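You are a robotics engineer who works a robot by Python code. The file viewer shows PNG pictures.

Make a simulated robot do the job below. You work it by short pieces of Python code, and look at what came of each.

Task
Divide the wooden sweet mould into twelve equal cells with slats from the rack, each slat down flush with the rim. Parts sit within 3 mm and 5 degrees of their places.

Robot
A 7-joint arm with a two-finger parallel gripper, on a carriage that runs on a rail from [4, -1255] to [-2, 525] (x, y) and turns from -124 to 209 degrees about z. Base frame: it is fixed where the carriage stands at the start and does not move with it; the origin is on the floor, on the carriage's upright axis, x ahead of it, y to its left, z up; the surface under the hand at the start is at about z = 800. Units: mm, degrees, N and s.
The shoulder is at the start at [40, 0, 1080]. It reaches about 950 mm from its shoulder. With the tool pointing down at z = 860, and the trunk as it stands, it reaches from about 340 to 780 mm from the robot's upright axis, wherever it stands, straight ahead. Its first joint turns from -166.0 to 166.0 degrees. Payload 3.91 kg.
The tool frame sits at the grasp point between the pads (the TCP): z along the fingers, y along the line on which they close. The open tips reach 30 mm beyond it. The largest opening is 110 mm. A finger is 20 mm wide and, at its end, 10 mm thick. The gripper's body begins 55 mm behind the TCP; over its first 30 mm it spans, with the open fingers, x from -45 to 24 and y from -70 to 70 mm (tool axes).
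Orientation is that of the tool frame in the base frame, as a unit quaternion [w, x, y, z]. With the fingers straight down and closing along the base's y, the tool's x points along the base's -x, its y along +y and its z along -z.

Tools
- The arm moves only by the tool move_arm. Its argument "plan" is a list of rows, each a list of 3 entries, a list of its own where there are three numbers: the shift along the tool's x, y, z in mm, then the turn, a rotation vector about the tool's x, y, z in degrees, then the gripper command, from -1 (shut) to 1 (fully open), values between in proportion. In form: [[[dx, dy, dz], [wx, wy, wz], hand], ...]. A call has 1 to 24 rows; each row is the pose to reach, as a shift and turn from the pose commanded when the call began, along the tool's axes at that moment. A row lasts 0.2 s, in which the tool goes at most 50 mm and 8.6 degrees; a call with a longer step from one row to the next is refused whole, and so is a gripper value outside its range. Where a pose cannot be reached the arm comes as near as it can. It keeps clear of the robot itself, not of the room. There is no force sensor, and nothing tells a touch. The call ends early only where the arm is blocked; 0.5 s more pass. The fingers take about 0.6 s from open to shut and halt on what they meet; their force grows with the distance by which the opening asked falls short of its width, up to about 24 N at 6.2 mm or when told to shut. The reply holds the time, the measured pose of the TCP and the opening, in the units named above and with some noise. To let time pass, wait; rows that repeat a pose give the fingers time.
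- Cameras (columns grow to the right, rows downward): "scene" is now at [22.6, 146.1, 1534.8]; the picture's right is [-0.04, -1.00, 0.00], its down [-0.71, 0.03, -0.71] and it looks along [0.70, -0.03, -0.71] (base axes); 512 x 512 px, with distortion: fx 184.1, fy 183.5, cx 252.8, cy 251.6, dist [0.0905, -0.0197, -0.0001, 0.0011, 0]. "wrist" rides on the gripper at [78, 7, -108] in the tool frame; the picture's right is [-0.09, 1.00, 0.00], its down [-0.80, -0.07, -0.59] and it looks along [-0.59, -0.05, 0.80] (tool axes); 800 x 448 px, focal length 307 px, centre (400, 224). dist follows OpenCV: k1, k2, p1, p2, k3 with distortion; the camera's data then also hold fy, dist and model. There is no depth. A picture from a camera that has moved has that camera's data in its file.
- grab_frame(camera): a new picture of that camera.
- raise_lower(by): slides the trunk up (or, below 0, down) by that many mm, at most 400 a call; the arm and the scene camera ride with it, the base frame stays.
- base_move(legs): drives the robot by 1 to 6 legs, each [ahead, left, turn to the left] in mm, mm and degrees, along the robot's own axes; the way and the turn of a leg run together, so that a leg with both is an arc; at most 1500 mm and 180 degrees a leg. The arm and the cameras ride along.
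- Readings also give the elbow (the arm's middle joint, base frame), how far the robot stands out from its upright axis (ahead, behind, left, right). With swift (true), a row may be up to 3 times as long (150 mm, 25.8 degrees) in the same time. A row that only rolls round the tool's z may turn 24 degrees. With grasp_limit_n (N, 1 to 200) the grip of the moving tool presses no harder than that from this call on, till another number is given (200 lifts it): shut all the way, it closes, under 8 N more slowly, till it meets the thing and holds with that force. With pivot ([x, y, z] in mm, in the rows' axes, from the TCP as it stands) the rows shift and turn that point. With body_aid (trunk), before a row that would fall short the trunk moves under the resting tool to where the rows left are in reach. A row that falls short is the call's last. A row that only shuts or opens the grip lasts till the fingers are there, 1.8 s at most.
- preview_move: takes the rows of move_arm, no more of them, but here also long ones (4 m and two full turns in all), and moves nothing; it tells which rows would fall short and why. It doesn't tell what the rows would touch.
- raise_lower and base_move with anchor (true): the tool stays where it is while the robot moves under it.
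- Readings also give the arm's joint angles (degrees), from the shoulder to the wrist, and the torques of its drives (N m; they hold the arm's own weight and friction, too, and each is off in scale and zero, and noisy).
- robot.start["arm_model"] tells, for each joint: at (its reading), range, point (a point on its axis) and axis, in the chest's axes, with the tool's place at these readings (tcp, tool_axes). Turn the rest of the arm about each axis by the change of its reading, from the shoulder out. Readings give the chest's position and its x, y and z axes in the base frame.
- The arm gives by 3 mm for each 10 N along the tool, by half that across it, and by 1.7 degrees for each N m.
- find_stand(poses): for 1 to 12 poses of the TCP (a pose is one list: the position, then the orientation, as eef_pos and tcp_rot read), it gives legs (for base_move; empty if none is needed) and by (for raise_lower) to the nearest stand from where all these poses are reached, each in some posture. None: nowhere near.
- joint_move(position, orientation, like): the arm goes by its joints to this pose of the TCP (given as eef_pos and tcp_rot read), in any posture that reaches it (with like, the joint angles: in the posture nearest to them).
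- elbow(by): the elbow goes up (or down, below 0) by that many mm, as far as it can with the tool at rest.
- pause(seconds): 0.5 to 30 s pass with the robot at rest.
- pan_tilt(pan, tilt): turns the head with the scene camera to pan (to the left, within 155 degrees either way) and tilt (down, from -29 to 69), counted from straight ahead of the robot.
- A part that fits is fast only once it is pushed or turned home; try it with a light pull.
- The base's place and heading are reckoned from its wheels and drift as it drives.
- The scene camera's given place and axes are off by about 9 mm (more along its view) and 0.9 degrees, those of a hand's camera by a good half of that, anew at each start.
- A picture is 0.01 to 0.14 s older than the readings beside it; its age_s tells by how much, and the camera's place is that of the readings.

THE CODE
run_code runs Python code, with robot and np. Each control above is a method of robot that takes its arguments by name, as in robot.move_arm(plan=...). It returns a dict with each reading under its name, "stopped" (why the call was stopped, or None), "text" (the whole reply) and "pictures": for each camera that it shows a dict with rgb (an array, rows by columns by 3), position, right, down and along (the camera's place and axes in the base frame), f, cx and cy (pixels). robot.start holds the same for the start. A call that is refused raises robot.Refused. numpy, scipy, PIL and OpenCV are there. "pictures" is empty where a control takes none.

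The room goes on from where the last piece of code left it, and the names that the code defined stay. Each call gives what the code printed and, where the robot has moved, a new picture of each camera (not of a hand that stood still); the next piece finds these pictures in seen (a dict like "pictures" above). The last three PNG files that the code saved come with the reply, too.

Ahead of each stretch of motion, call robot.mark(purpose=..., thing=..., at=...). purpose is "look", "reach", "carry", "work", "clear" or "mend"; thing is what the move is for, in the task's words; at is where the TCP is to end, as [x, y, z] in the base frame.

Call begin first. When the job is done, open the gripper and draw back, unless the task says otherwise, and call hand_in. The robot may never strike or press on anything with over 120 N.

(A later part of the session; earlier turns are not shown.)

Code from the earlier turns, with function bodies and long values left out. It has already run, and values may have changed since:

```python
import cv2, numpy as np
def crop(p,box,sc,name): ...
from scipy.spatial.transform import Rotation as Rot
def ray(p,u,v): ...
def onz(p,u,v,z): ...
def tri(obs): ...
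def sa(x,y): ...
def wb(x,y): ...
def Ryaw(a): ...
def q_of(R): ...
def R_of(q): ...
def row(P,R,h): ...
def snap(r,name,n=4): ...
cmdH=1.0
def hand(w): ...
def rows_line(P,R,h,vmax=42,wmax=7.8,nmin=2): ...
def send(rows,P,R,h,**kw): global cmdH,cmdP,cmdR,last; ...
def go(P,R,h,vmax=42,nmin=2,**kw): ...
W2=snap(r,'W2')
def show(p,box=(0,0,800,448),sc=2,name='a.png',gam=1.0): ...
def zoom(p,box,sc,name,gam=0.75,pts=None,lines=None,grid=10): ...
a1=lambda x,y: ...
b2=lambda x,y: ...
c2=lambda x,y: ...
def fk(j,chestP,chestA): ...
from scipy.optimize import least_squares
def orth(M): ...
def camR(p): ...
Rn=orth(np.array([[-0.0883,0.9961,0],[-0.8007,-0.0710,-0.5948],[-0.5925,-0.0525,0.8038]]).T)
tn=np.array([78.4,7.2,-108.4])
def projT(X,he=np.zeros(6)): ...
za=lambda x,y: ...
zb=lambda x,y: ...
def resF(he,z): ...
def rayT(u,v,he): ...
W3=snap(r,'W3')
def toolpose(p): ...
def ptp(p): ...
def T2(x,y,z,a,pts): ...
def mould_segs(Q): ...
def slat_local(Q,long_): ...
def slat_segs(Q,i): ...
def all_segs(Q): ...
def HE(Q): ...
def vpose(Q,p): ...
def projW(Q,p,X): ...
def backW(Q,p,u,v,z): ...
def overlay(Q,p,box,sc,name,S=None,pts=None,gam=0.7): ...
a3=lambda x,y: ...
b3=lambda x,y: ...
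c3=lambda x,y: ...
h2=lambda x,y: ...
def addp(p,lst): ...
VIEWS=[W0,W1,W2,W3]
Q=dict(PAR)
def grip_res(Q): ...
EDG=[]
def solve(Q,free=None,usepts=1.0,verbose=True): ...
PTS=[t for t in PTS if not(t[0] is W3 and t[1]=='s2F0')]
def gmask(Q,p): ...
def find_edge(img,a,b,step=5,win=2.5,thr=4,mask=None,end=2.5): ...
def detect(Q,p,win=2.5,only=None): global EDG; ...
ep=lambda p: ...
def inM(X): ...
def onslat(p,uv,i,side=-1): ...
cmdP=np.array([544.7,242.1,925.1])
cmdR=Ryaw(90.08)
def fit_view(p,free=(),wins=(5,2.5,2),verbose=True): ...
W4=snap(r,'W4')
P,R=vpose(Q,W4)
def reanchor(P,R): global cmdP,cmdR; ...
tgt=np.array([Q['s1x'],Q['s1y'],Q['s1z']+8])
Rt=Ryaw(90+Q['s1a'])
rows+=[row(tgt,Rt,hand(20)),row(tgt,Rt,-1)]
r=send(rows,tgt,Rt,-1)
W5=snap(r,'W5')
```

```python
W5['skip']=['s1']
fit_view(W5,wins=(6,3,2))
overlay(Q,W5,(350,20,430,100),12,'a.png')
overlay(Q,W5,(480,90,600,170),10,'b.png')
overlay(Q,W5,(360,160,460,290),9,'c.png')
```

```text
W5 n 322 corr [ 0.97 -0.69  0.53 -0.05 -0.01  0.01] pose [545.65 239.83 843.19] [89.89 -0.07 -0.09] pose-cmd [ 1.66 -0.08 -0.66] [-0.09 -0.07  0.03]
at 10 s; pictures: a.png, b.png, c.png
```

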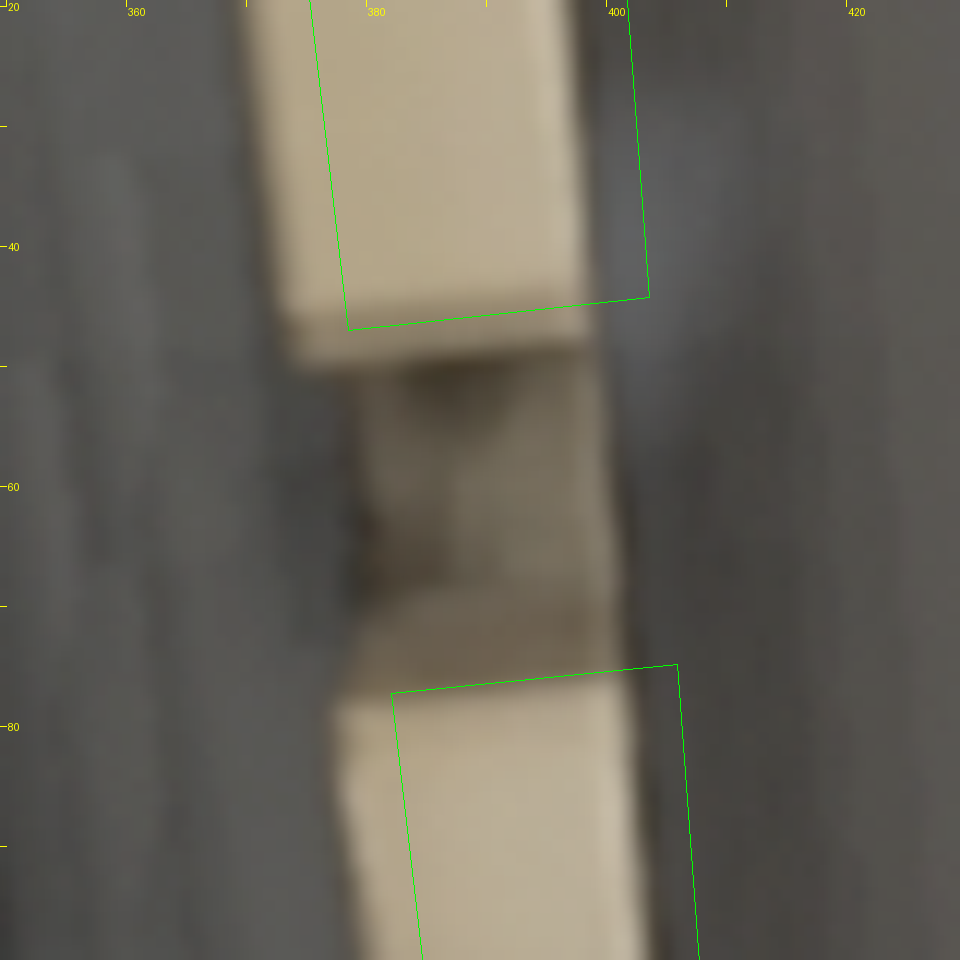

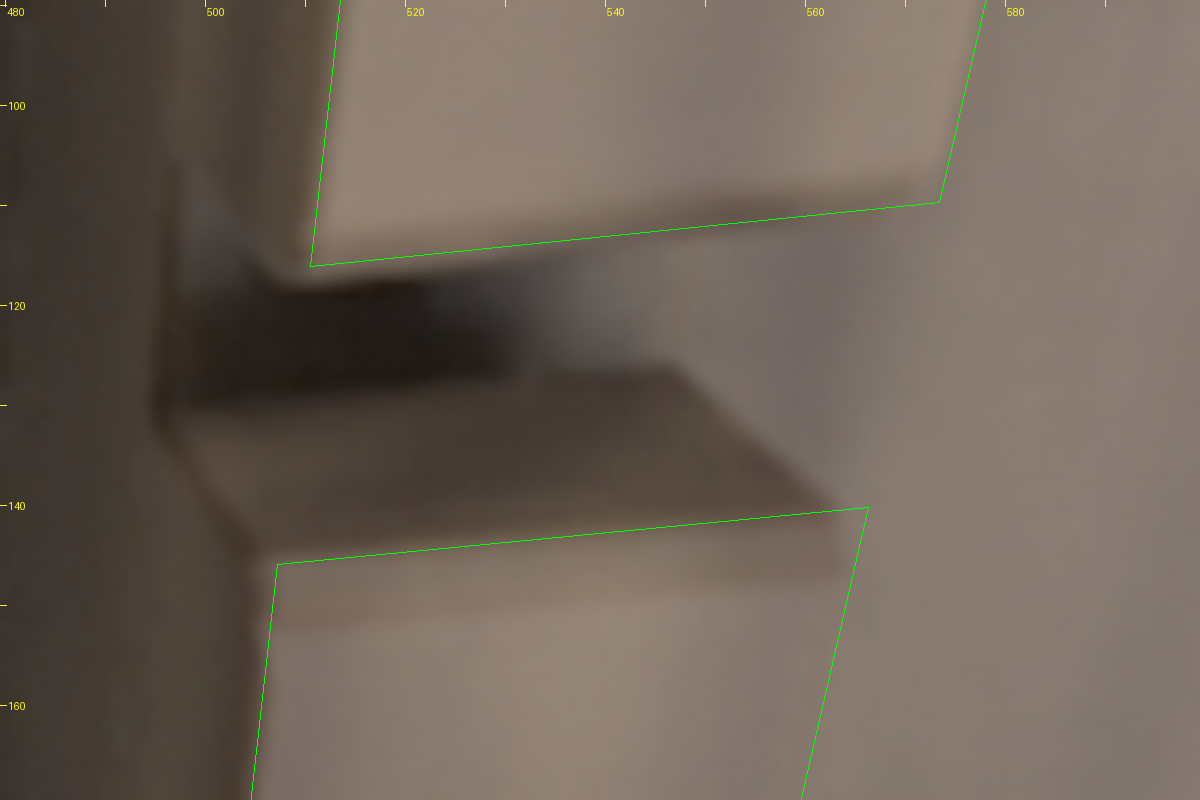

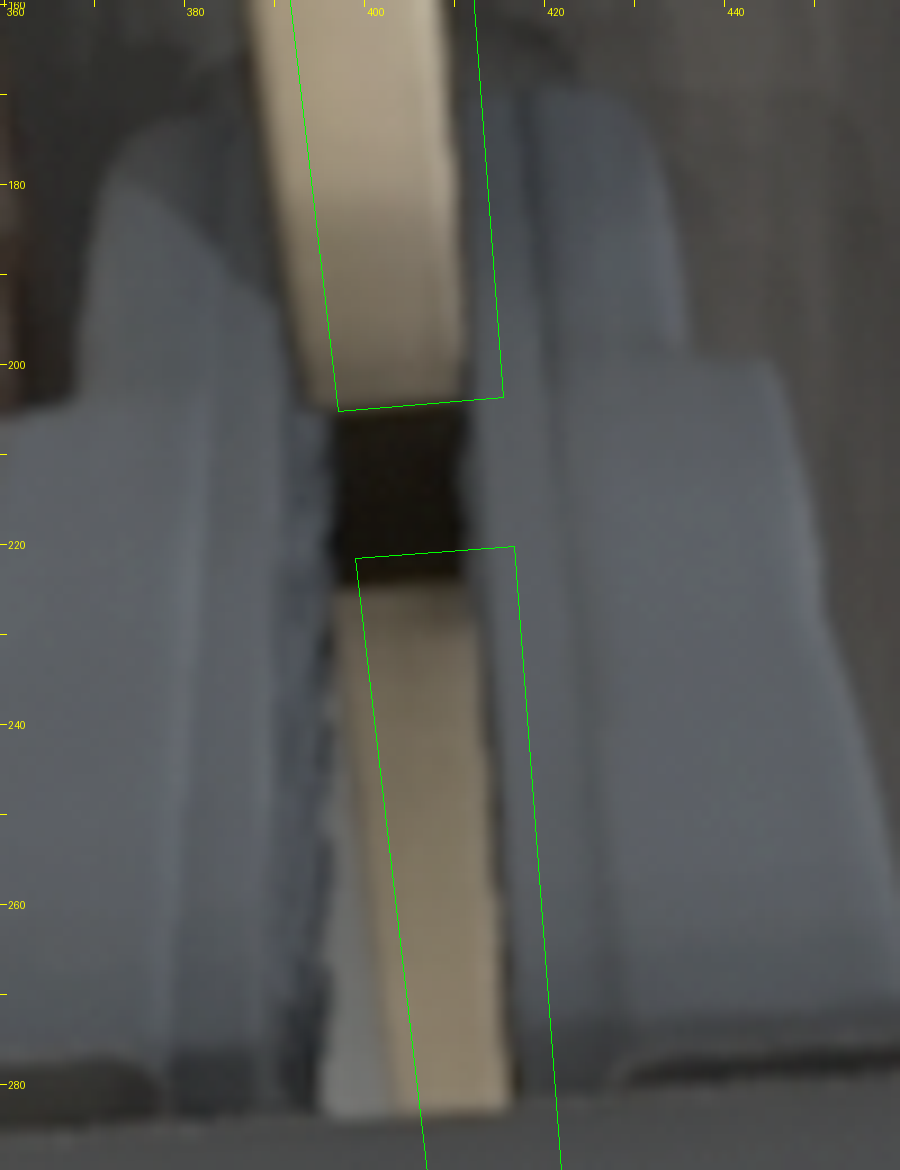

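```python
def rows_path(wps,R,h,rad=20,vmax=40,v0=14,v1=10,acc=14,turn=(0,1),hturn=(0,1)):
    pts=[cmdP]+[np.array(w,float) for w in wps];C=[pts[0]]
    for i in range(1,len(pts)-1):
        a,b,c=pts[i-1:i+2];rr=rad[i-1] if hasattr(rad,'__len__') else rad
        r1=min(rr,np.linalg.norm(a-b)*(.9 if i==1 else .5));r2=min(rr,np.linalg.norm(c-b)*(.9 if i==len(pts)-2 else .5))
        A=b+(a-b)/np.linalg.norm(a-b)*r1;B=b+(c-b)/np.linalg.norm(c-b)*r2
        C+=[(1-t)**2*A+2*t*(1-t)*b+t*t*B for t in np.linspace(0,1,12)]
    C=np.array(C+[pts[-1]]);sl=np.r_[0,np.cumsum(np.linalg.norm(np.diff(C,axis=0),axis=1))];L=sl[-1]
    rv=Rot.from_matrix(cmdR.T@R).as_rotvec(degrees=True);ang=np.linalg.norm(rv)
    def prog(s_,tr):
        t=np.clip((s_/L-tr[0])/(tr[1]-tr[0]),0,1);return 0.75*t+0.25*(3*t*t-2*t**3)
    for n in range(2,25):
        k=np.arange(n);cap=np.minimum(np.minimum(v0+acc*k,v1+acc*(n-1-k)),vmax).astype(float)
        if cap.sum()<L:continue
        lo,hi=0,vmax
        for _ in range(30):
            m=(lo+hi)/2
            if np.minimum(cap,m).sum()<L:lo=m
            else:hi=m
        ss=np.cumsum(np.minimum(cap,hi));ss*=L/ss[-1]
        if np.diff(np.r_[0,prog(ss,turn)]).max()*ang<=8.4:break
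    else: raise ValueError('too long')
    return [row([np.interp(s_,sl,C[:,j]) for j in range(3)],cmdR@Rot.from_rotvec(rv*prog(s_,turn),degrees=True).as_matrix(),cmdH+(h-cmdH)*prog(s_,hturn)) for s_ in ss]
def show_rows(rows):
    for a in rows:print(np.round(cmdP+cmdR@np.array(a[0]),1),round(np.linalg.norm(a[1]),1),round(a[2],2))
def M2W(x,y,z=0):return T2(Q['mx'],Q['my'],Q['mz'],Q['myaw'],[x,y,z])
reanchor([545.0,240.0,843.4],Ryaw(89.9))
tg=M2W(-Q['px']/2,0,52);Rt=Ryaw(90+Q['myaw'])
robot.mark(purpose='carry',thing='first long slat',at=[float(x) for x in M2W(-Q['px']/2,0,8)])
rows=rows_path([[545,240,930],[tg[0],tg[1],930],tg],Rt,-1,rad=[22,16],turn=(0.3,0.9));show_rows(rows)
r=send(rows,tg,Rt,-1)
W6=snap(r,'W6');W6['skip']=['s1'];ptp(W6)
overlay(Q,W6,(0,0,800,300),2,'a.png')
```

```text
[545.  240.  857.4] 0.0 -1.0
[545.  240.  885.4] 0.0 -1.0
[540.4 238.8 923.7] 0.0 -1.0
[503.8 229.7 930. ] 0.1 -1.0
[465.7 220.1 930. ] 0.2 -1.0
[427.5 210.5 930. ] 0.3 -1.0
[390.6 201.3 930. ] 0.4 -1.0
[370.8 196.3 921.4] 0.4 -1.0
[369.7 196.  911.6] 0.4 -1.0
t 12.1 stopped None cmd [369.7 196.  911.6] meas-cmd [-1.   3.3  1.1] rot [-0.08 -0.08  0.14] w 7.7 chest [0.1, 200.7, 1080.0] j [1.8, 17.3, 1.8, 139.1, -1.5, 23.5, -89.3]
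W6 tool [367.25 199.63 911.99] yaw,ry,rx [90.42 -0.07 -0.01]
at 12 s; pictures: scene, wrist, a.png
```

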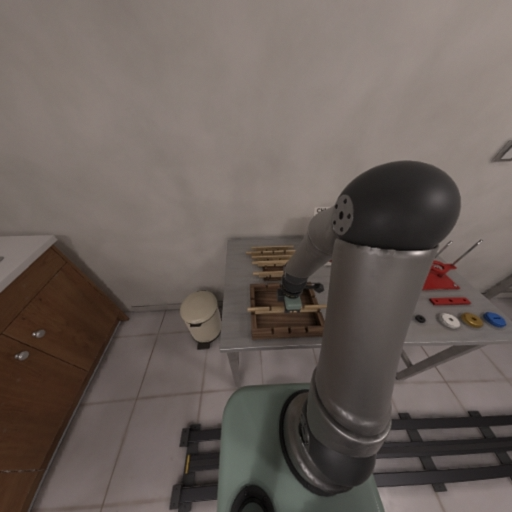

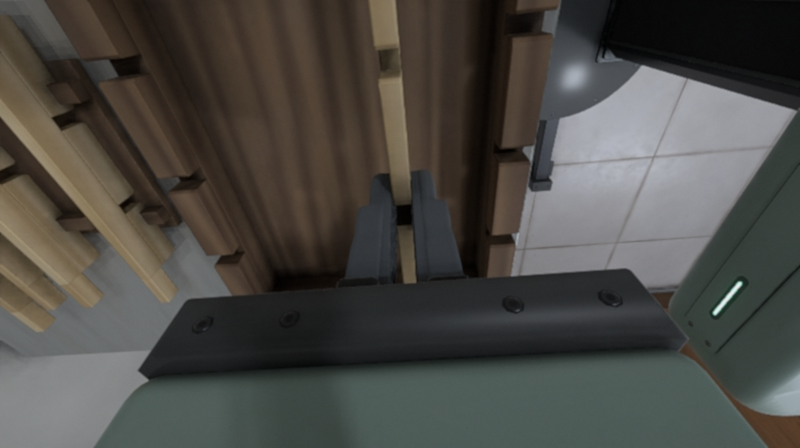

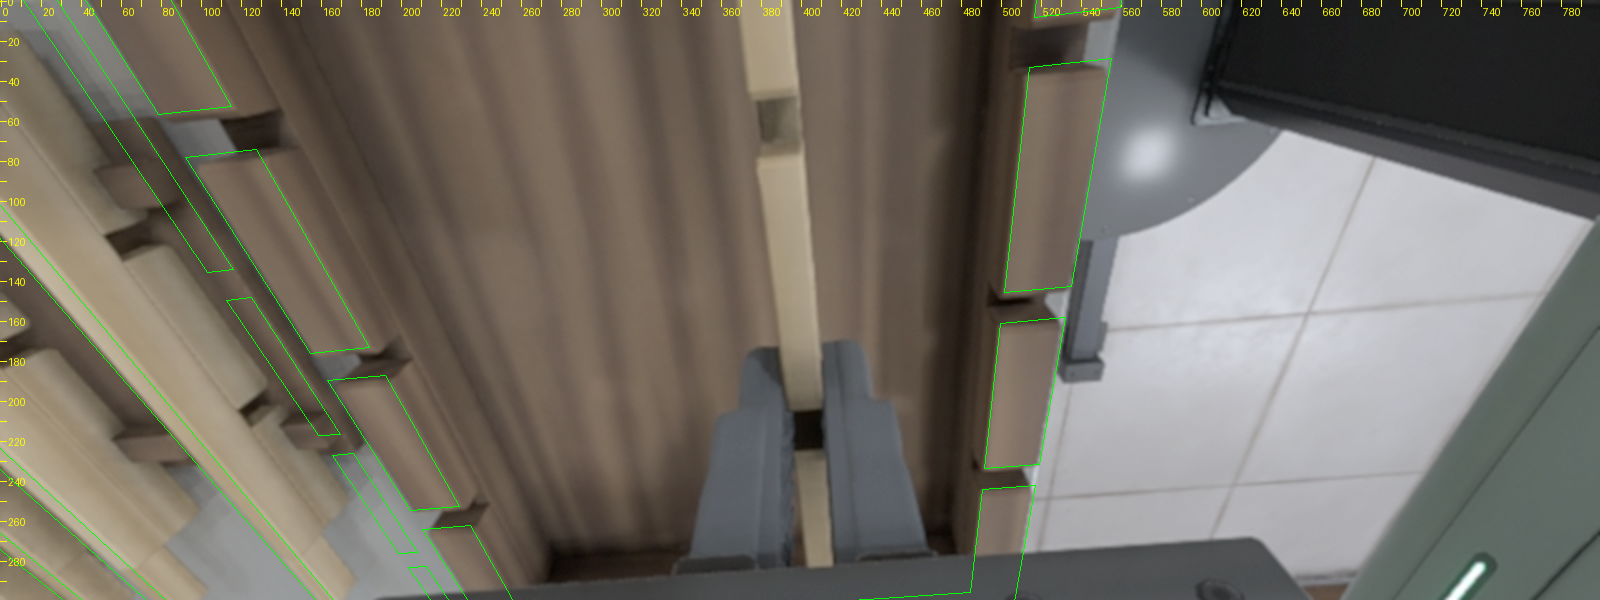

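```python
_ms,_sl=mould_segs,slat_local
CD=2.0
def mould_segs(Q):
    a,b,w,n=Q['ix']/2,Q['iy']/2,Q['wall'],Q['nw']/2;S={};m=n+CD
    ys=[-Q['py'],0,Q['py']];xs=[-Q['px']/2,Q['px']/2]
    for sx,nm in((1,'F'),(-1,'N')):
        for k,(off,e) in {'o':(a+w,b+w),'i':(a,b)}.items():
            br=[-e]+[y+d for y in ys for d in(-m,m)]+[e]
            for j in range(4):S[f'm{nm}{k}{j}']=[(sx*off,br[2*j],0),(sx*off,br[2*j+1],0)]
        for j,y in enumerate(ys):
            for d,k in((-n,'-'),(n,'+')):S[f'm{nm}n{j}{k}']=[(sx*a,y+d,-CD),(sx*(a+w),y+d,-CD)]
    for sy,nm in((1,'L'),(-1,'R')):
        for k,(off,e) in {'o':(b+w,a+w),'i':(b,a)}.items():
            br=[-e]+[x+d for x in xs for d in(-m,m)]+[e]
            for j in range(3):S[f'm{nm}{k}{j}']=[(br[2*j],sy*off,0),(br[2*j+1],sy*off,0)]
        for j,x in enumerate(xs):
            for d,k in((-n,'-'),(n,'+')):S[f'm{nm}n{j}{k}']=[(x+d,sy*b,-CD),(x+d,sy*(b+w),-CD)]
    A=T2(Q['mx'],Q['my'],Q['mz'],Q['myaw'],list(S.values()))
    return dict(zip(S.keys(),A))
def slat_local(Q,long_):
    t=Q['th']/2;S={};h=(Q['Ll'] if long_ else Q['Ls'])/2;n=Q['snw']/2;m=n+CD
    ys=[-Q['py'],0,Q['py']] if long_ else []
    br=[-h]+[y+d for y in ys for d in(-m,m)]+[h]
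    for j in range(len(ys)+1):
        S[f'F{j}']=[(t,br[2*j],0),(t,br[2*j+1],0)];S[f'N{j}']=[(-t,br[2*j],0),(-t,br[2*j+1],0)]
    S['e0']=[(-t,-h,0),(t,-h,0)];S['e1']=[(-t,h,0),(t,h,0)]
    for j,y in enumerate(ys):
        for d,k in((-n,'-'),(n,'+')):S[f'xn{j}{k}']=[(-t,y+d,-CD),(t,y+d,-CD)]
    return S
def detect(Q,p,win=2.5,only=None):
    global EDG
    EDG=[t for t in EDG if t[0] is not p];S=all_segs(Q);m=gmask(Q,p);img=p['rgb'].astype(float)
    P,R=vpose(Q,p);cam=P+R@(tn+HE(Q)[:3])
    for k,A in S.items():
        if any(k.startswith(x) for x in p.get('skip',[])):continue
        if k[0]=='s':
            dx=cam[0]-A[0][0]
            if k[2]=='N' and dx<-12:continue
            if k[2]=='F' and dx>12:continue
        notch=k[-1] in '+-';wt=1
        if notch:
            ax=0 if k[:2] in('mL','mR') else 1
            tn_=(A[0][ax]-cam[ax])/(cam[2]-A[0][2])
            if abs(tn_)>0.75:continue
            wt=1.3
        if ((A-cam)@(R@Rn[:,2])).min()<20:continue
        a,b=projW(Q,p,A)
        for uv,g in find_edge(img,a,b,win=min(win,2.5) if notch else win,mask=m,step=3 if notch else 5):EDG.append((p,k,uv,wt*min(1,g/10)/0.7))
    if len([t for t in EDG if t[0] is p])==0:print('no edges',p['name'])
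PTS=[t for t in PTS if t[1] in('s2F0','s3F0','s4F0','s6F0') or (t[1],t[2]) in[('mFo3',1),('mFi3',1),('mFi0',0),('mFo0',0),('s1F0',0),('s5F0',0),('s5F3',1),('s1F3',1)]]
Q['nw']=8.7;Q['snw']=8.7
W6['skip']=['s1','s3','s4','s5','s6']
fit_view(W6,wins=(6,3))
for it in range(2):
    for p in VIEWS:detect(Q,p,win=2)
    f=solve(Q,usepts=0.4,verbose=it==1)
for p in VIEWS:print(p['name'],np.array([Q[p['name']+f'_{i}'] for i in range(6)]),vpose(Q,p)[0])
def held_segs(hp,long_):
    S=slat_local(Q,long_);A=np.array(list(S.values()),float);B=np.stack([-A[...,1],-A[...,0],-A[...,2]],-1)
    B=Rot.from_rotvec([0,hp[4],hp[3]],degrees=True).apply(B.reshape(-1,3)).reshape(B.shape)+hp[:3]
    return dict(zip(S.keys(),B))
def fit_held(p,hp0,long_,sig=(3,2,0.7,1,0.15),win=(5,2,2)):
    hp=np.array(hp0,float);img=p['rgb'].astype(float);he=HE(Q)
    m=np.zeros((448,800),np.uint8);m[162:]=1
    for w in win:
        S=held_segs(hp,long_);E=[]
        for k,A in S.items():
            if k[0]=='e':continue
            A=A.copy()
            if A[:,0].min()>85 or A[:,0].max()<10:continue
            if k[0] in'FN':
                t=np.clip((np.array([85,5])-A[0,0])/(A[1,0]-A[0,0]),0,1);A=A[0]+t[:,None]*(A[1]-A[0])
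            a,b=projT(A,he)
            E+=[(k,uv) for uv,g in find_edge(img,a,b,win=w,mask=m,step=3)]
        def res(x):
            S=held_segs(x,long_);r=[]
            for k,uv in E:
                A=S[k]
                if k[0] in'FN':A=A[0]+np.array([[(80-A[0,0])/(A[1,0]-A[0,0])],[(0-A[0,0])/(A[1,0]-A[0,0])]])*(A[1]-A[0])
                a,b=projT(A,he);d=(b-a)/np.linalg.norm(b-a);o=uv-a;r.append((d[0]*o[1]-d[1]*o[0])/0.7)
            return np.r_[r,(x-hp0)/np.array(sig)]
        f=least_squares(res,hp,loss='soft_l1');hp=f.x
    print('held',p['name'],hp,'n',len(E),'rms',np.sqrt(np.mean(f.fun**2)));p['hp']=hp;p['hE']=E
    return hp
def held_in_mould(p,hp,long_):
    P,R=vpose(Q,p);h=(240 if long_ else 180)/2-0.7
    loc=np.array([[h,0,36],[0,0,36],[-h,0,36],[0,0,0]],float)
    B=Rot.from_rotvec([0,hp[4],hp[3]],degrees=True).apply(loc)+hp[:3]
    return inM(P+B@R.T)
P5,R5=vpose(Q,W5)
hp=fit_held(W5,[0,0,P5[2]-Q['s1z'],0,0],True);hp=fit_held(W6,[0,0,P5[2]-Q['s1z'],0,0],True)
print(held_in_mould(W6,hp,True),Q['px']/2)
overlay(Q,W6,(40,0,600,300),3,'a.png',pts=ep(W6)+[uv for k,uv in W6['hE']])
```

```text
Traceback (most recent call last):
  File "code21", line 54, in <module>
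    fit_view(W6,wins=(6,3))
    ~~~~~~~~^^^^^^^^^^^^^^^
  File "code17", line 8, in fit_view
    detect(Q,p,win=w);solve(Q,free=keys+list(free),usepts=0.4,verbose=False)
                      ~~~~~^^^^^^^^^^^^^^^^^^^^^^^^^^^^^^^^^^^^^^^^^^^^^^^^^
  File "code14", line 50, in solve
    f=least_squares(res,np.array([Q[k] for k in keys]),loss='soft_l1',f_scale=1.5,x_scale='jac',max_nfev=25)
  File "code14", line 44, in res
    A=projW(q,p,[S[t[1]][0] for t in L]);B=projW(q,p,[S[t[1]][1] for t in L]);d=B-A;d/=np.linalg.norm(d,axis=1)[:,None];o=np.array([t[2] for t in L])-A
                 ~^^^^^^
KeyError: 's1e2'
at 12 s; pictures: none, as the robot has not moved
```

```python
EDG=[]
for p in VIEWS:
    if p is not W6:detect(Q,p,win=2)
fit_view(W6,wins=(6,3))
for it in range(2):
    for p in VIEWS:detect(Q,p,win=2)
    f=solve(Q,usepts=0.4,verbose=it==1)
for p in VIEWS:print(p['name'],np.array([Q[p['name']+f'_{i}'] for i in range(6)]),vpose(Q,p)[0])
def held_segs(hp,long_):
    S=slat_local(Q,long_);A=np.array(list(S.values()),float);B=np.stack([-A[...,1],-A[...,0],-A[...,2]],-1)
    B=Rot.from_rotvec([0,hp[4],hp[3]],degrees=True).apply(B.reshape(-1,3)).reshape(B.shape)+hp[:3]
    return dict(zip(S.keys(),B))
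def fit_held(p,hp0,long_,sig=(3,2,0.7,1,0.15),win=(5,2,2)):
    hp=np.array(hp0,float);img=p['rgb'].astype(float);he=HE(Q)
    m=np.zeros((448,800),np.uint8);m[162:]=1
    for w in win:
        S=held_segs(hp,long_);E=[]
        for k,A in S.items():
            if k[0]=='e':continue
            A=A.copy()
            if A[:,0].min()>85 or A[:,0].max()<10:continue
            if k[0] in'FN':
                t=np.clip((np.array([85,5])-A[0,0])/(A[1,0]-A[0,0]),0,1);A=A[0]+t[:,None]*(A[1]-A[0])
            a,b=projT(A,he)
            E+=[(k,uv) for uv,g in find_edge(img,a,b,win=w,mask=m,step=3)]
        def res(x):
            S=held_segs(x,long_);r=[]
            for k,uv in E:
                A=S[k]
                if k[0] in'FN':A=A[0]+np.array([[(80-A[0,0])/(A[1,0]-A[0,0])],[(0-A[0,0])/(A[1,0]-A[0,0])]])*(A[1]-A[0])
                a,b=projT(A,he);d=(b-a)/np.linalg.norm(b-a);o=uv-a;r.append((d[0]*o[1]-d[1]*o[0])/0.7)
            return np.r_[r,(x-hp0)/np.array(sig)]
        f=least_squares(res,hp,loss='soft_l1');hp=f.x
    print('held',p['name'],hp,'n',len(E),'rms',np.sqrt(np.mean(f.fun**2)));p['hp']=hp;p['hE']=E
    return hp
def held_in_mould(p,hp,long_):
    P,R=vpose(Q,p);h=(240 if long_ else 180)/2-0.7
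    loc=np.array([[h,0,36],[0,0,36],[-h,0,36],[0,0,0]],float)
    B=Rot.from_rotvec([0,hp[4],hp[3]],degrees=True).apply(loc)+hp[:3]
    return inM(P+B@R.T)
P5,R5=vpose(Q,W5)
hp=fit_held(W5,[0,0,P5[2]-Q['s1z'],0,0],True);hp=fit_held(W6,[0,0,P5[2]-Q['s1z'],0,0],True)
print(held_in_mould(W6,hp,True),Q['px']/2)
overlay(Q,W6,(40,0,600,300),3,'a.png',pts=ep(W6)+[uv for k,uv in W6['hE']])
```

```text
W6 n 246 corr [-0.1  -0.95  0.78  0.07 -0.06 -0.08] pose [367.16 198.68 912.77] [90.35 -0.13  0.06] pose-cmd [-2.5   2.67  1.2 ] [ 0.06 -0.13  0.  ]
rms 0.48761362128641333 mx 402.63±0.37; my 196.71±0.59; mz 859.80±1.76; myaw 0.35±0.11; ix 179.27±0.40; iy 240.10±0.51; wall 17.79±0.05; nw 9.17±0.06; px 64.28±0.31; py 62.50±0.14; th 8.23±0.07; Ll 299.01±0.87; Ls 238.64±0.69; snw 8.89±0.10; s1x 543.96±0.37; s1y 241.39±0.70; s1z 835.54±1.80; s1a -0.26±0.12; s2x 587.56±0.43; s2y 197.96±0.77; s2z 843.37±1.79; s2a 0.48±0.12; s3x 659.48±0.56; s3y 198.19±0.87; s3z 843.90±1.79; s3a 0.38±0.13; s4x 695.19±0.64; s4y 198.16±0.92; s4z 844.31±1.80; s4a 0.39±0.14; s5x 731.04±0.73; s5y 198.58±0.87; s5z 844.30±1.81; s5a 0.27±0.14; s6x 766.31±0.87; s6y 198.65±1.00; s6z 844.57±1.83; s6a 0.16±0.16; h0 1.54±0.57; h1 -1.74±0.26; h2 1.38±1.67; h3 -0.17±0.05; h4 -0.41±0.05; h5 0.39±0.11; g0_0 23.32±1.59; g0_1 45.66±1.29; g0_2 -63.93±1.96; g1_0 23.30±1.74; g1_1 25.05±0.80; g1_2 -63.90±2.04; g2_0 16.57±1.71; g2_1 65.25±1.73; g2_2 -57.40±2.08; g3_0 9.69±0.56; g3_1 55.37±0.44; g3_2 29.26±1.41; g4_0 -9.00±0.64; g4_1 55.58±0.44; g4_2 29.26±1.54
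W0 [ 0.6   0.81 -0.93  0.06 -0.02  0.06] [ 458.33 -183.2  1155.11]
W1 [-0.84 -0.13  0.26  0.07  0.06  0.07] [ 456.5    14.37 1155.41]
W2 [-0.88  0.44  0.04  0.08 -0.   -0.04] [ 514.68  135.43 1019.77]
W3 [ 0.36  0.33 -0.61 -0.01 -0.05 -0.1 ] [541.45 240.86 923.91]
W4 [-0.02 -0.3   0.27  0.11  0.01  0.02] [542.04 238.54 875.18]
W5 [ 0.88  0.36  0.55 -0.07 -0.03  0.  ] [545.55 240.87 843.21]
W6 [ 0.29 -0.96 -0.23 -0.03 -0.05  0.05] [367.55 198.67 911.76]
held W5 [-1.57  0.06  8.48  0.12 -0.03] n 86 rms 0.21347056292214
held W6 [-1.66  0.24  9.12  0.04 -0.03] n 85 rms 0.34099866206031143
[[ -35.03 -115.49    6.87]
 [ -35.22    3.81    6.84]
 [ -35.4   123.11    6.81]
 [ -35.29    3.82   42.84]] 32.14055912964971
at 12 s; pictures: a.png
```

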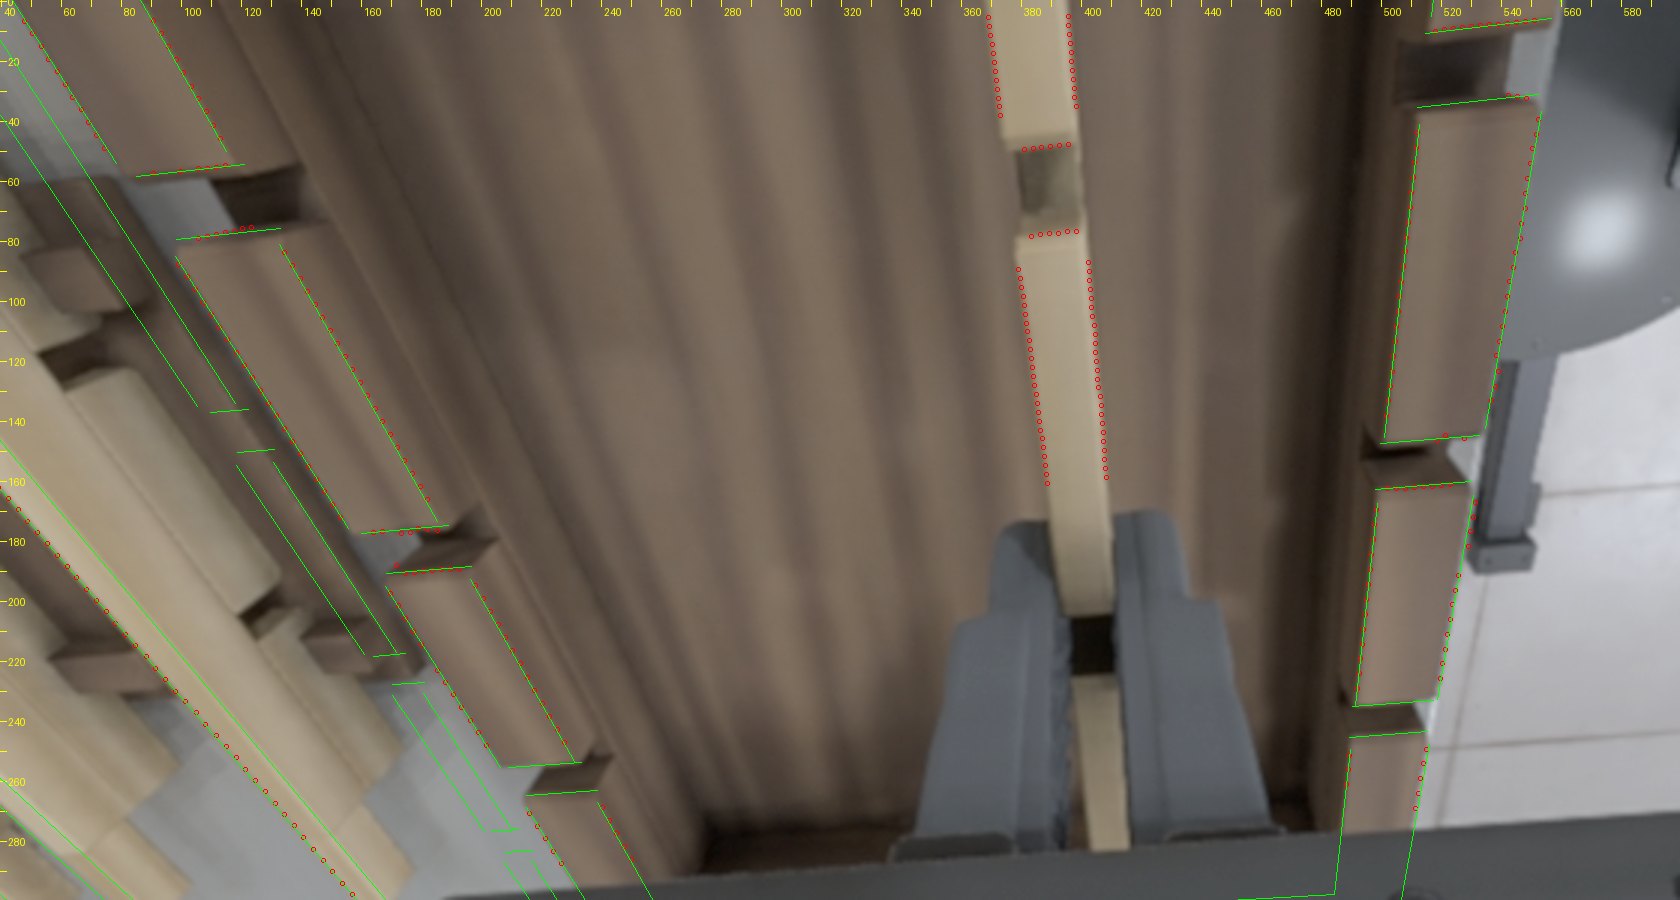

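```python
def nudge(d,h=None,n=2,dyaw=0.,hold=1):
    h=cmdH if h is None else h
    tg=cmdP+np.array(d);Rt=Rot.from_euler('z',dyaw,degrees=True).as_matrix()@cmdR
    rows=[row(cmdP+np.array(d)*k/n,Rot.from_euler('z',dyaw*k/n,degrees=True).as_matrix()@cmdR,h) for k in range(1,n+1)];rows+=[rows[-1]]*hold
    return send(rows,tg,Rt,h)
def check(r,name,hp0,long_,skip):
    p=snap(r,name);p['skip']=skip;fit_view(p,wins=(5,2.5,2));hp=fit_held(p,hp0,long_);print(held_in_mould(p,hp,long_));return p
r=nudge([2.7,-3.8,-4],hold=0)
W7=check(r,'W7',[-1.6,0.1,8,0,0],True,W6['skip'])
overlay(Q,W7,(40,0,600,300),3,'a.png',pts=ep(W7)+[uv for k,uv in W7['hE']])
```

```text
t 12.8 stopped None cmd [372.4 192.2 907.6] meas-cmd [-1.4  2.7  0.4] rot [-0.08 -0.08  0.14] w 7.7 chest [0.2, 200.8, 1080.1] j [0.6, 18.4, -0.3, 138.4, 0.2, 23.1, -91.8]
W7 n 291 corr [ 1.56 -0.97 -0.33  0.07  0.12 -0.09] pose [372.36 193.63 907.83] [90.51  0.01  0.03] pose-cmd [-0.01  1.42  0.26] [0.03 0.01 0.16]
held W7 [-1.75  0.3   9.71 -0.01 -0.03] n 85 rms 0.38161974401303556
[[ -30.25 -120.41    2.21]
 [ -30.6    -1.11    2.32]
 [ -30.95  118.19    2.43]
 [ -30.6    -1.15   38.32]]
at 13 s; pictures: scene, wrist, a.png
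```

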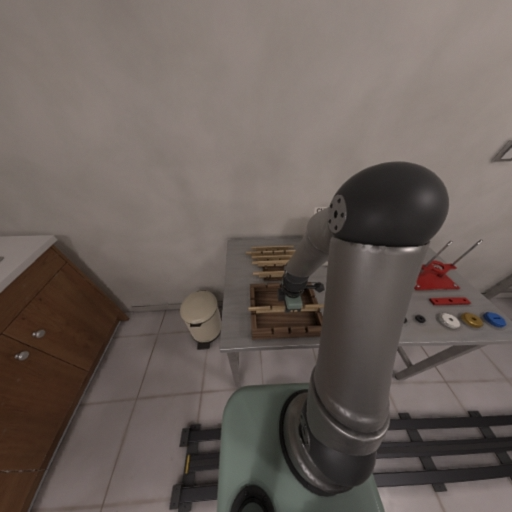

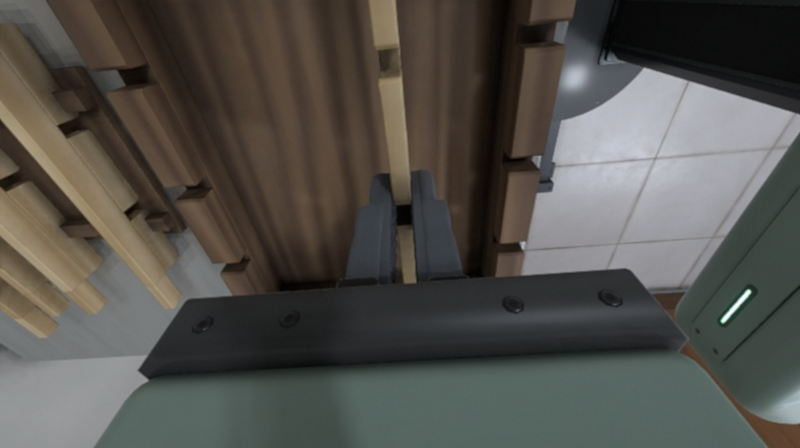

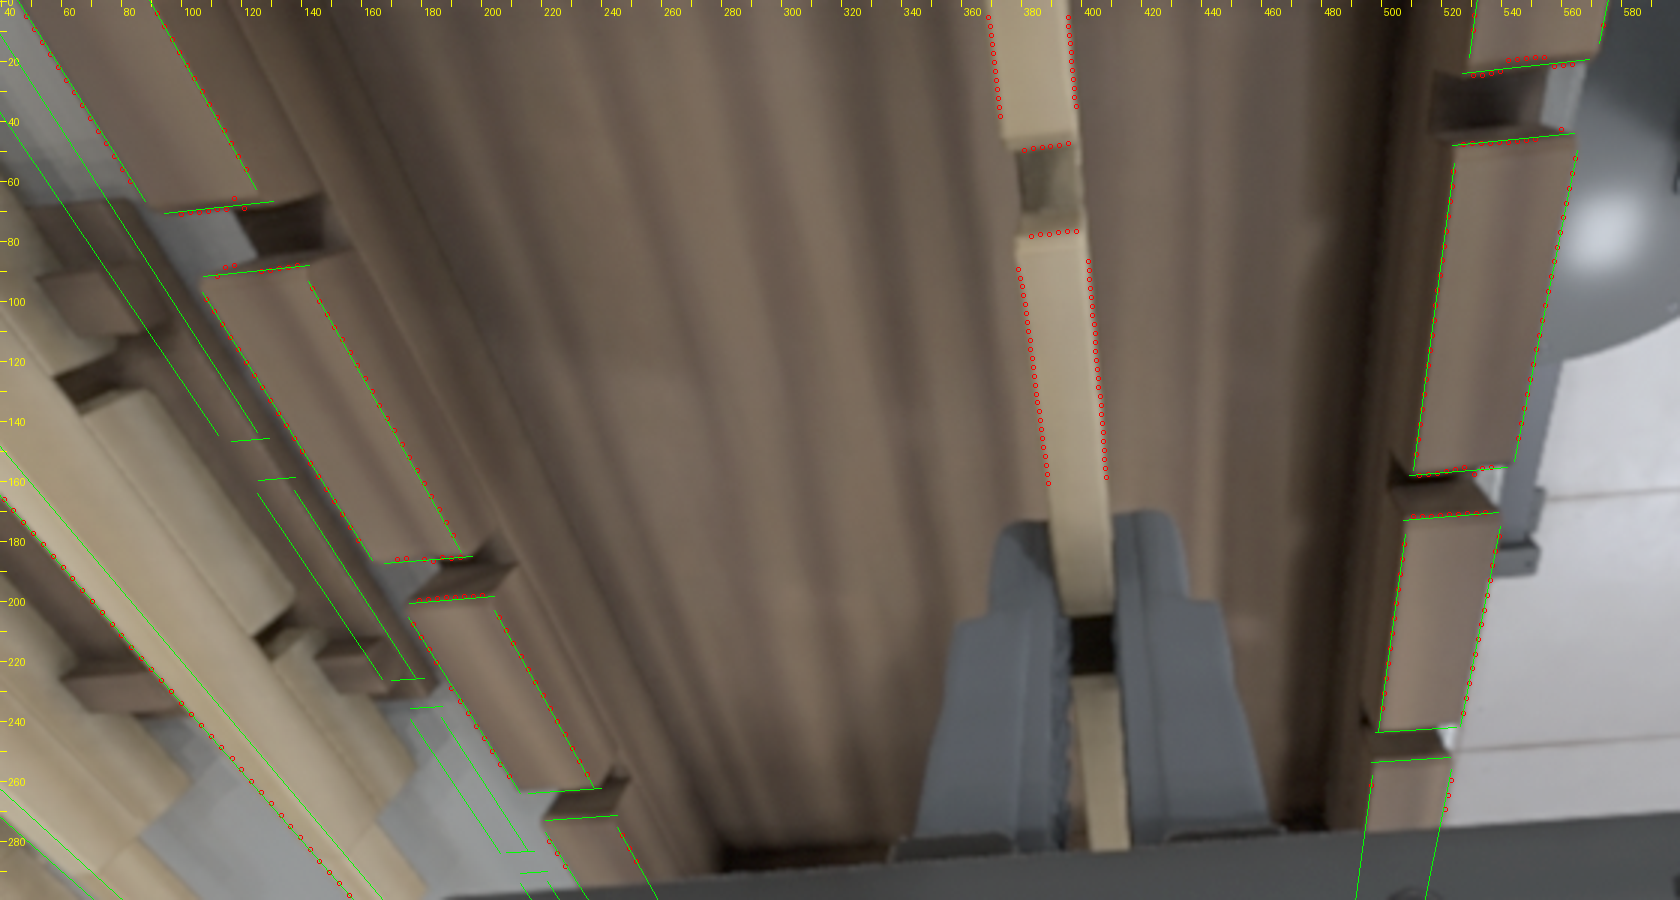

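```python
W7b=snap(r,'W7b');W7b['skip']=W6['skip'];ptp(W7);ptp(W7b);fit_view(W7b)
VIEWS=[v for v in VIEWS if v is not W7b];EDG=[t for t in EDG if t[0] is not W7b]
for p in VIEWS:detect(Q,p,win=2)
f=solve(Q,usepts=0.4)
oz=vpose(Q,W5)[0][2]-Q['s1z'];print(oz)
for p in (W5,W6,W7):
    hp=fit_held(p,[-1.5,0,oz,0,0],True,sig=(3,2,0.05,1,0.05));print(held_in_mould(p,hp,True))
zoom(W7,(360,160,460,290),9,'c.png',lines=[tuple(map(tuple,projT(a,HE(Q)))) for k,a in held_segs(hp,True).items() if k not in('F0','N0','e0')])
```

```text
W7 tool [370.8  194.6  908.16] yaw,ry,rx [90.59 -0.11 -0.04]
W7b tool [370.8  194.6  908.16] yaw,ry,rx [90.59 -0.11 -0.04]
W7b n 288 corr [ 1.54 -0.86 -0.37  0.05  0.1  -0.11] pose [372.34 193.73 907.79] [90.49 -0.01  0.01] pose-cmd [-0.03  1.53  0.22] [ 0.01 -0.01  0.14]
rms 0.5236052945549663 mx 402.25±0.35; my 196.93±0.59; mz 859.74±1.74; myaw 0.32±0.10; ix 179.68±0.39; iy 240.26±0.50; wall 17.85±0.05; nw 9.03±0.05; px 64.69±0.30; py 62.43±0.14; th 8.20±0.07; Ll 299.00±0.85; Ls 238.65±0.67; snw 8.92±0.10; s1x 543.82±0.36; s1y 241.33±0.70; s1z 835.80±1.78; s1a -0.27±0.11; s2x 587.46±0.42; s2y 198.03±0.76; s2z 843.33±1.77; s2a 0.49±0.11; s3x 659.36±0.55; s3y 198.25±0.86; s3z 843.85±1.78; s3a 0.40±0.12; s4x 695.07±0.63; s4y 198.22±0.90; s4z 844.21±1.78; s4a 0.40±0.13; s5x 730.92±0.71; s5y 198.66±0.84; s5z 844.18±1.79; s5a 0.29±0.13; s6x 766.19±0.85; s6y 198.69±0.97; s6z 844.42±1.81; s6a 0.19±0.15; h0 1.59±0.57; h1 -1.81±0.24; h2 1.28±1.66; h3 -0.21±0.04; h4 -0.40±0.05; h5 0.41±0.10; g0_0 23.82±1.57; g0_1 45.29±1.26; g0_2 -64.36±1.95; g1_0 23.91±1.71; g1_1 24.81±0.77; g1_2 -64.40±2.02; g2_0 16.98±1.68; g2_1 64.86±1.70; g2_2 -57.81±2.06; g3_0 9.72±0.56; g3_1 55.41±0.44; g3_2 29.27±1.40; g4_0 -8.99±0.64; g4_1 55.62±0.45; g4_2 29.27±1.54
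7.287192929533262
held W5 [-1.26  0.1   7.29  0.14 -0.01] n 85 rms 0.2633749355738167
[[142.19 -74.73 -59.7 ]
 [143.42  44.57 -59.95]
 [144.65 163.86 -60.19]
 [143.36  44.64 -23.95]]
held W6 [-1.24  0.3   7.3   0.07 -0.01] n 85 rms 0.39603967568494114
[[ -35.15 -116.05    8.97]
 [ -35.36    3.25    8.87]
 [ -35.57  122.55    8.77]
 [ -35.47    3.28   44.87]]
held W7 [-1.24  0.38  7.3   0.02 -0.01] n 85 rms 0.48128345570017006
[[ -30.35 -121.01    4.96]
 [ -30.72   -1.71    5.05]
 [ -31.09  117.59    5.14]
 [ -30.72   -1.74   41.05]]
at 13 s; pictures: c.png
```

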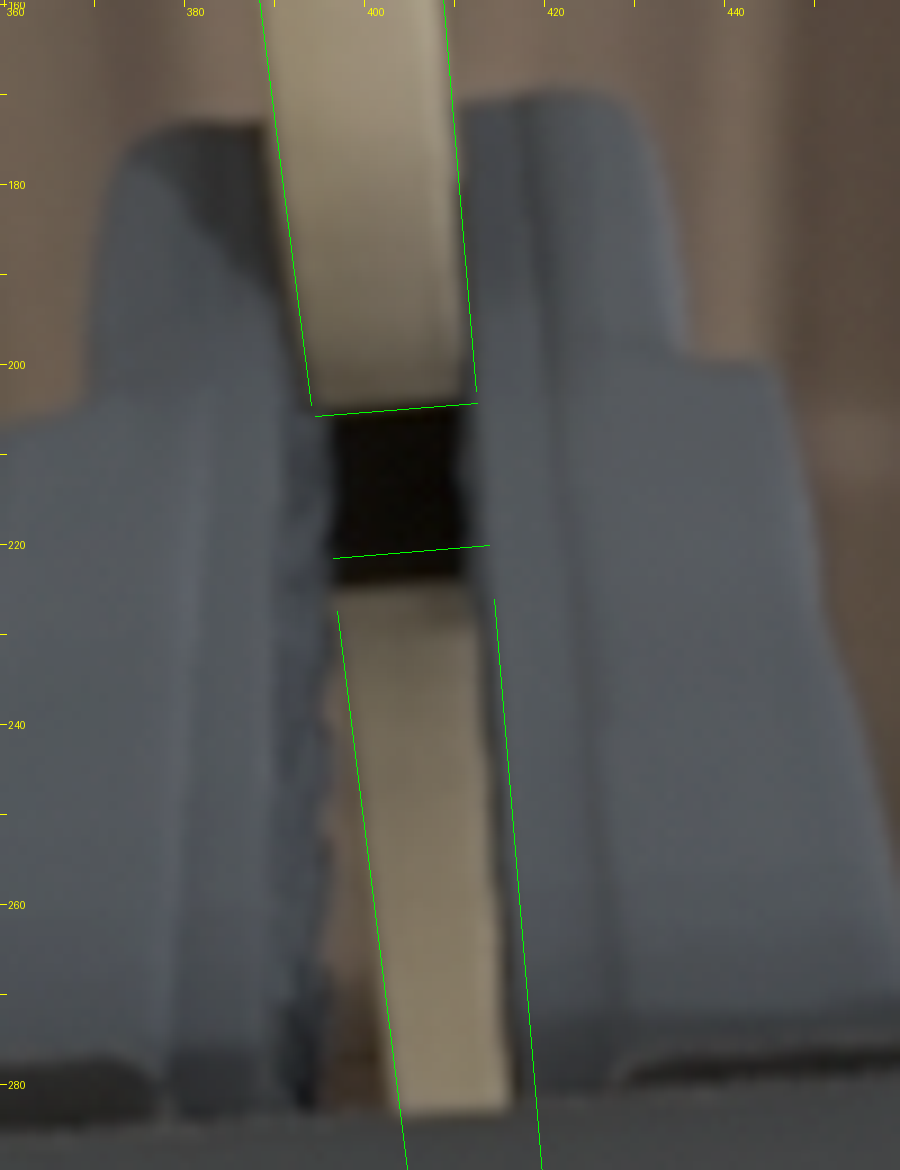

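```python
def steps(ds,h=None,dyaw=0.,**kw):
    h=cmdH if h is None else h
    Rt=Rot.from_euler('z',dyaw,degrees=True).as_matrix()@cmdR
    rows=[row(cmdP+np.array(d),Rt,h) for d in ds]
    return send(rows,cmdP+np.array(ds[-1]),Rt,h,**kw)
def check(r,name,hp0,long_,skip,sig=(3,2,0.05,1,0.05)):
    p=snap(r,name);p['skip']=skip;fit_view(p,wins=(5,2.5,2));hp=fit_held(p,hp0,long_,sig=sig);print(held_in_mould(p,hp,long_));return p
r=steps([[-1.6,1.5,-2.5],[-1.6,1.5,-7],[-1.6,1.5,-12.5]],dyaw=-0.15)
W8=check(r,'W8',[-1.3,0.2,7.6,0,0],True,W6['skip'])
overlay(Q,W8,(40,0,600,300),3,'a.png',pts=ep(W8)+[uv for k,uv in W8['hE']])
```

```text
t 13.8 stopped None cmd [370.8 193.7 895.1] meas-cmd [ 1.6  1.8 -1.3] rot [-0.16 -0.   -0.11] w 7.7 chest [0.2, 200.8, 1080.1] j [0.3, 20.6, -0.4, 138.7, 0.2, 20.6, -91.0]
W8 n 295 corr [ 0.13 -0.37 -0.    0.1   0.18  0.01] pose [371.48 195.17 894.66] [90.06  0.06  0.06] pose-cmd [ 0.72  1.46 -0.4 ] [ 0.06  0.06 -0.14]
held W8 [-1.28  0.29  7.6  -0.04  0.  ] n 85 rms 0.1951425209610922
[[ -31.56 -119.56   -8.79]
 [ -31.11   -0.26   -8.67]
 [ -30.66  119.03   -8.55]
 [ -31.08   -0.3    27.33]]
at 14 s; pictures: scene, wrist, a.png
```

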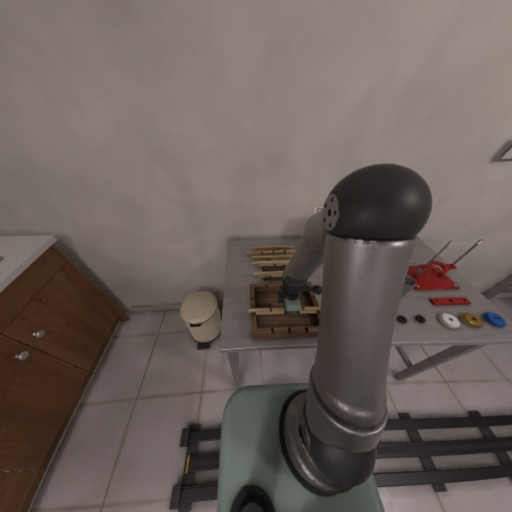

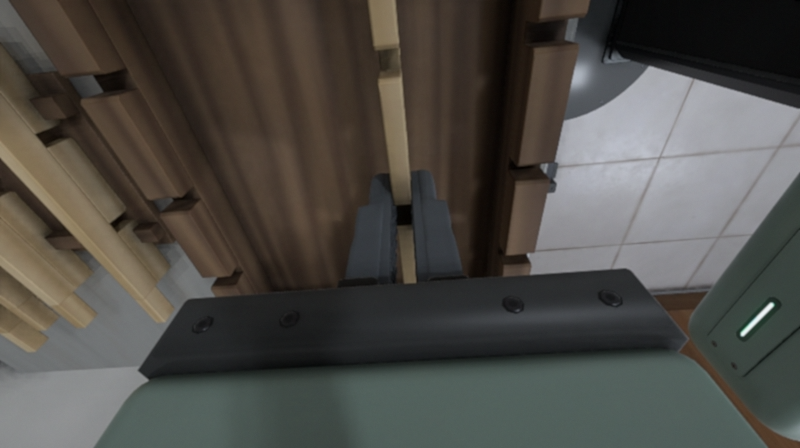

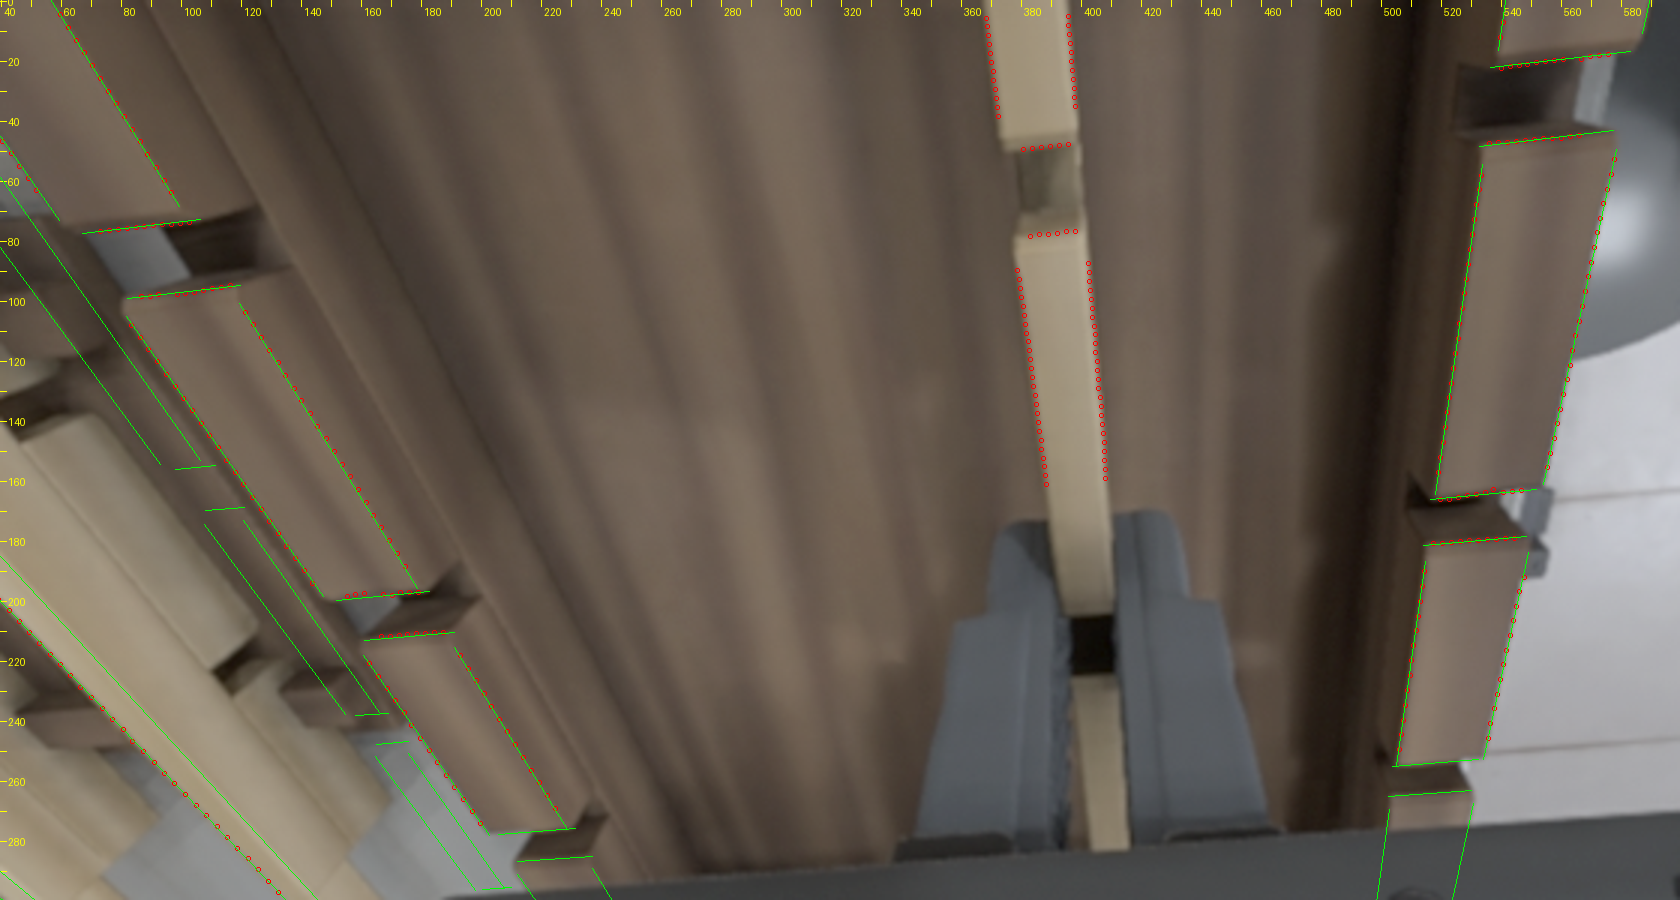

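```python
r=steps([[-1.4,0.1,-3],[-1.4,0.1,-8],[-1.4,0.1,-14],[-1.4,0.1,-20],[-1.4,0.1,-25],[-1.4,0.1,-27.5]],dyaw=0.12)
print(r['joint torques'])
W9=check(r,'W9',[-1.3,0.2,7.6,0,0],True,W6['skip'])
overlay(Q,W9,(0,0,660,300),2,'a.png',pts=ep(W9)+[uv for k,uv in W9['hE']])
def sceneshot(box=(230,235,340,345),sc=9,name='b.png',n=6):
    ims=[robot.grab_frame(camera='scene')['pictures']['scene'] for i in range(n)]
    p=dict(ims[-1]); p['rgb']=np.mean([i['rgb'].astype(float) for i in ims],0).round().astype(np.uint8);zoom(p,box,sc,name,gam=0.7);return p
sp=sceneshot()
```

```text
t 15.3 stopped None cmd [369.4 193.8 867.6] meas-cmd [ 0.8  1.3 -0.3] rot [-0.08  0.08 -0.15] w 7.7 chest [0.1, 200.8, 1080.1] j [0.4, 25.2, -0.1, 139.0, 0.0, 15.7, -90.9]
[0.17, -21.66, 2.49, -3.41, -0.14, 0.13, 0.13]
W9 n 280 corr [ 0.31 -0.88  0.54  0.07  0.12  0.22] pose [369.76 195.81 867.63] [90.24  0.13  0.06] pose-cmd [0.4  2.   0.06] [ 0.06  0.13 -0.07]
held W9 [-1.23  0.11  7.59 -0.09  0.01] n 85 rms 0.38285068196166394
[[ -32.68 -118.97  -35.8 ]
 [ -32.71    0.33  -35.7 ]
 [ -32.74  119.63  -35.59]
 [ -32.63    0.3     0.3 ]]
at 15 s; pictures: scene, wrist, a.png, b.png
```

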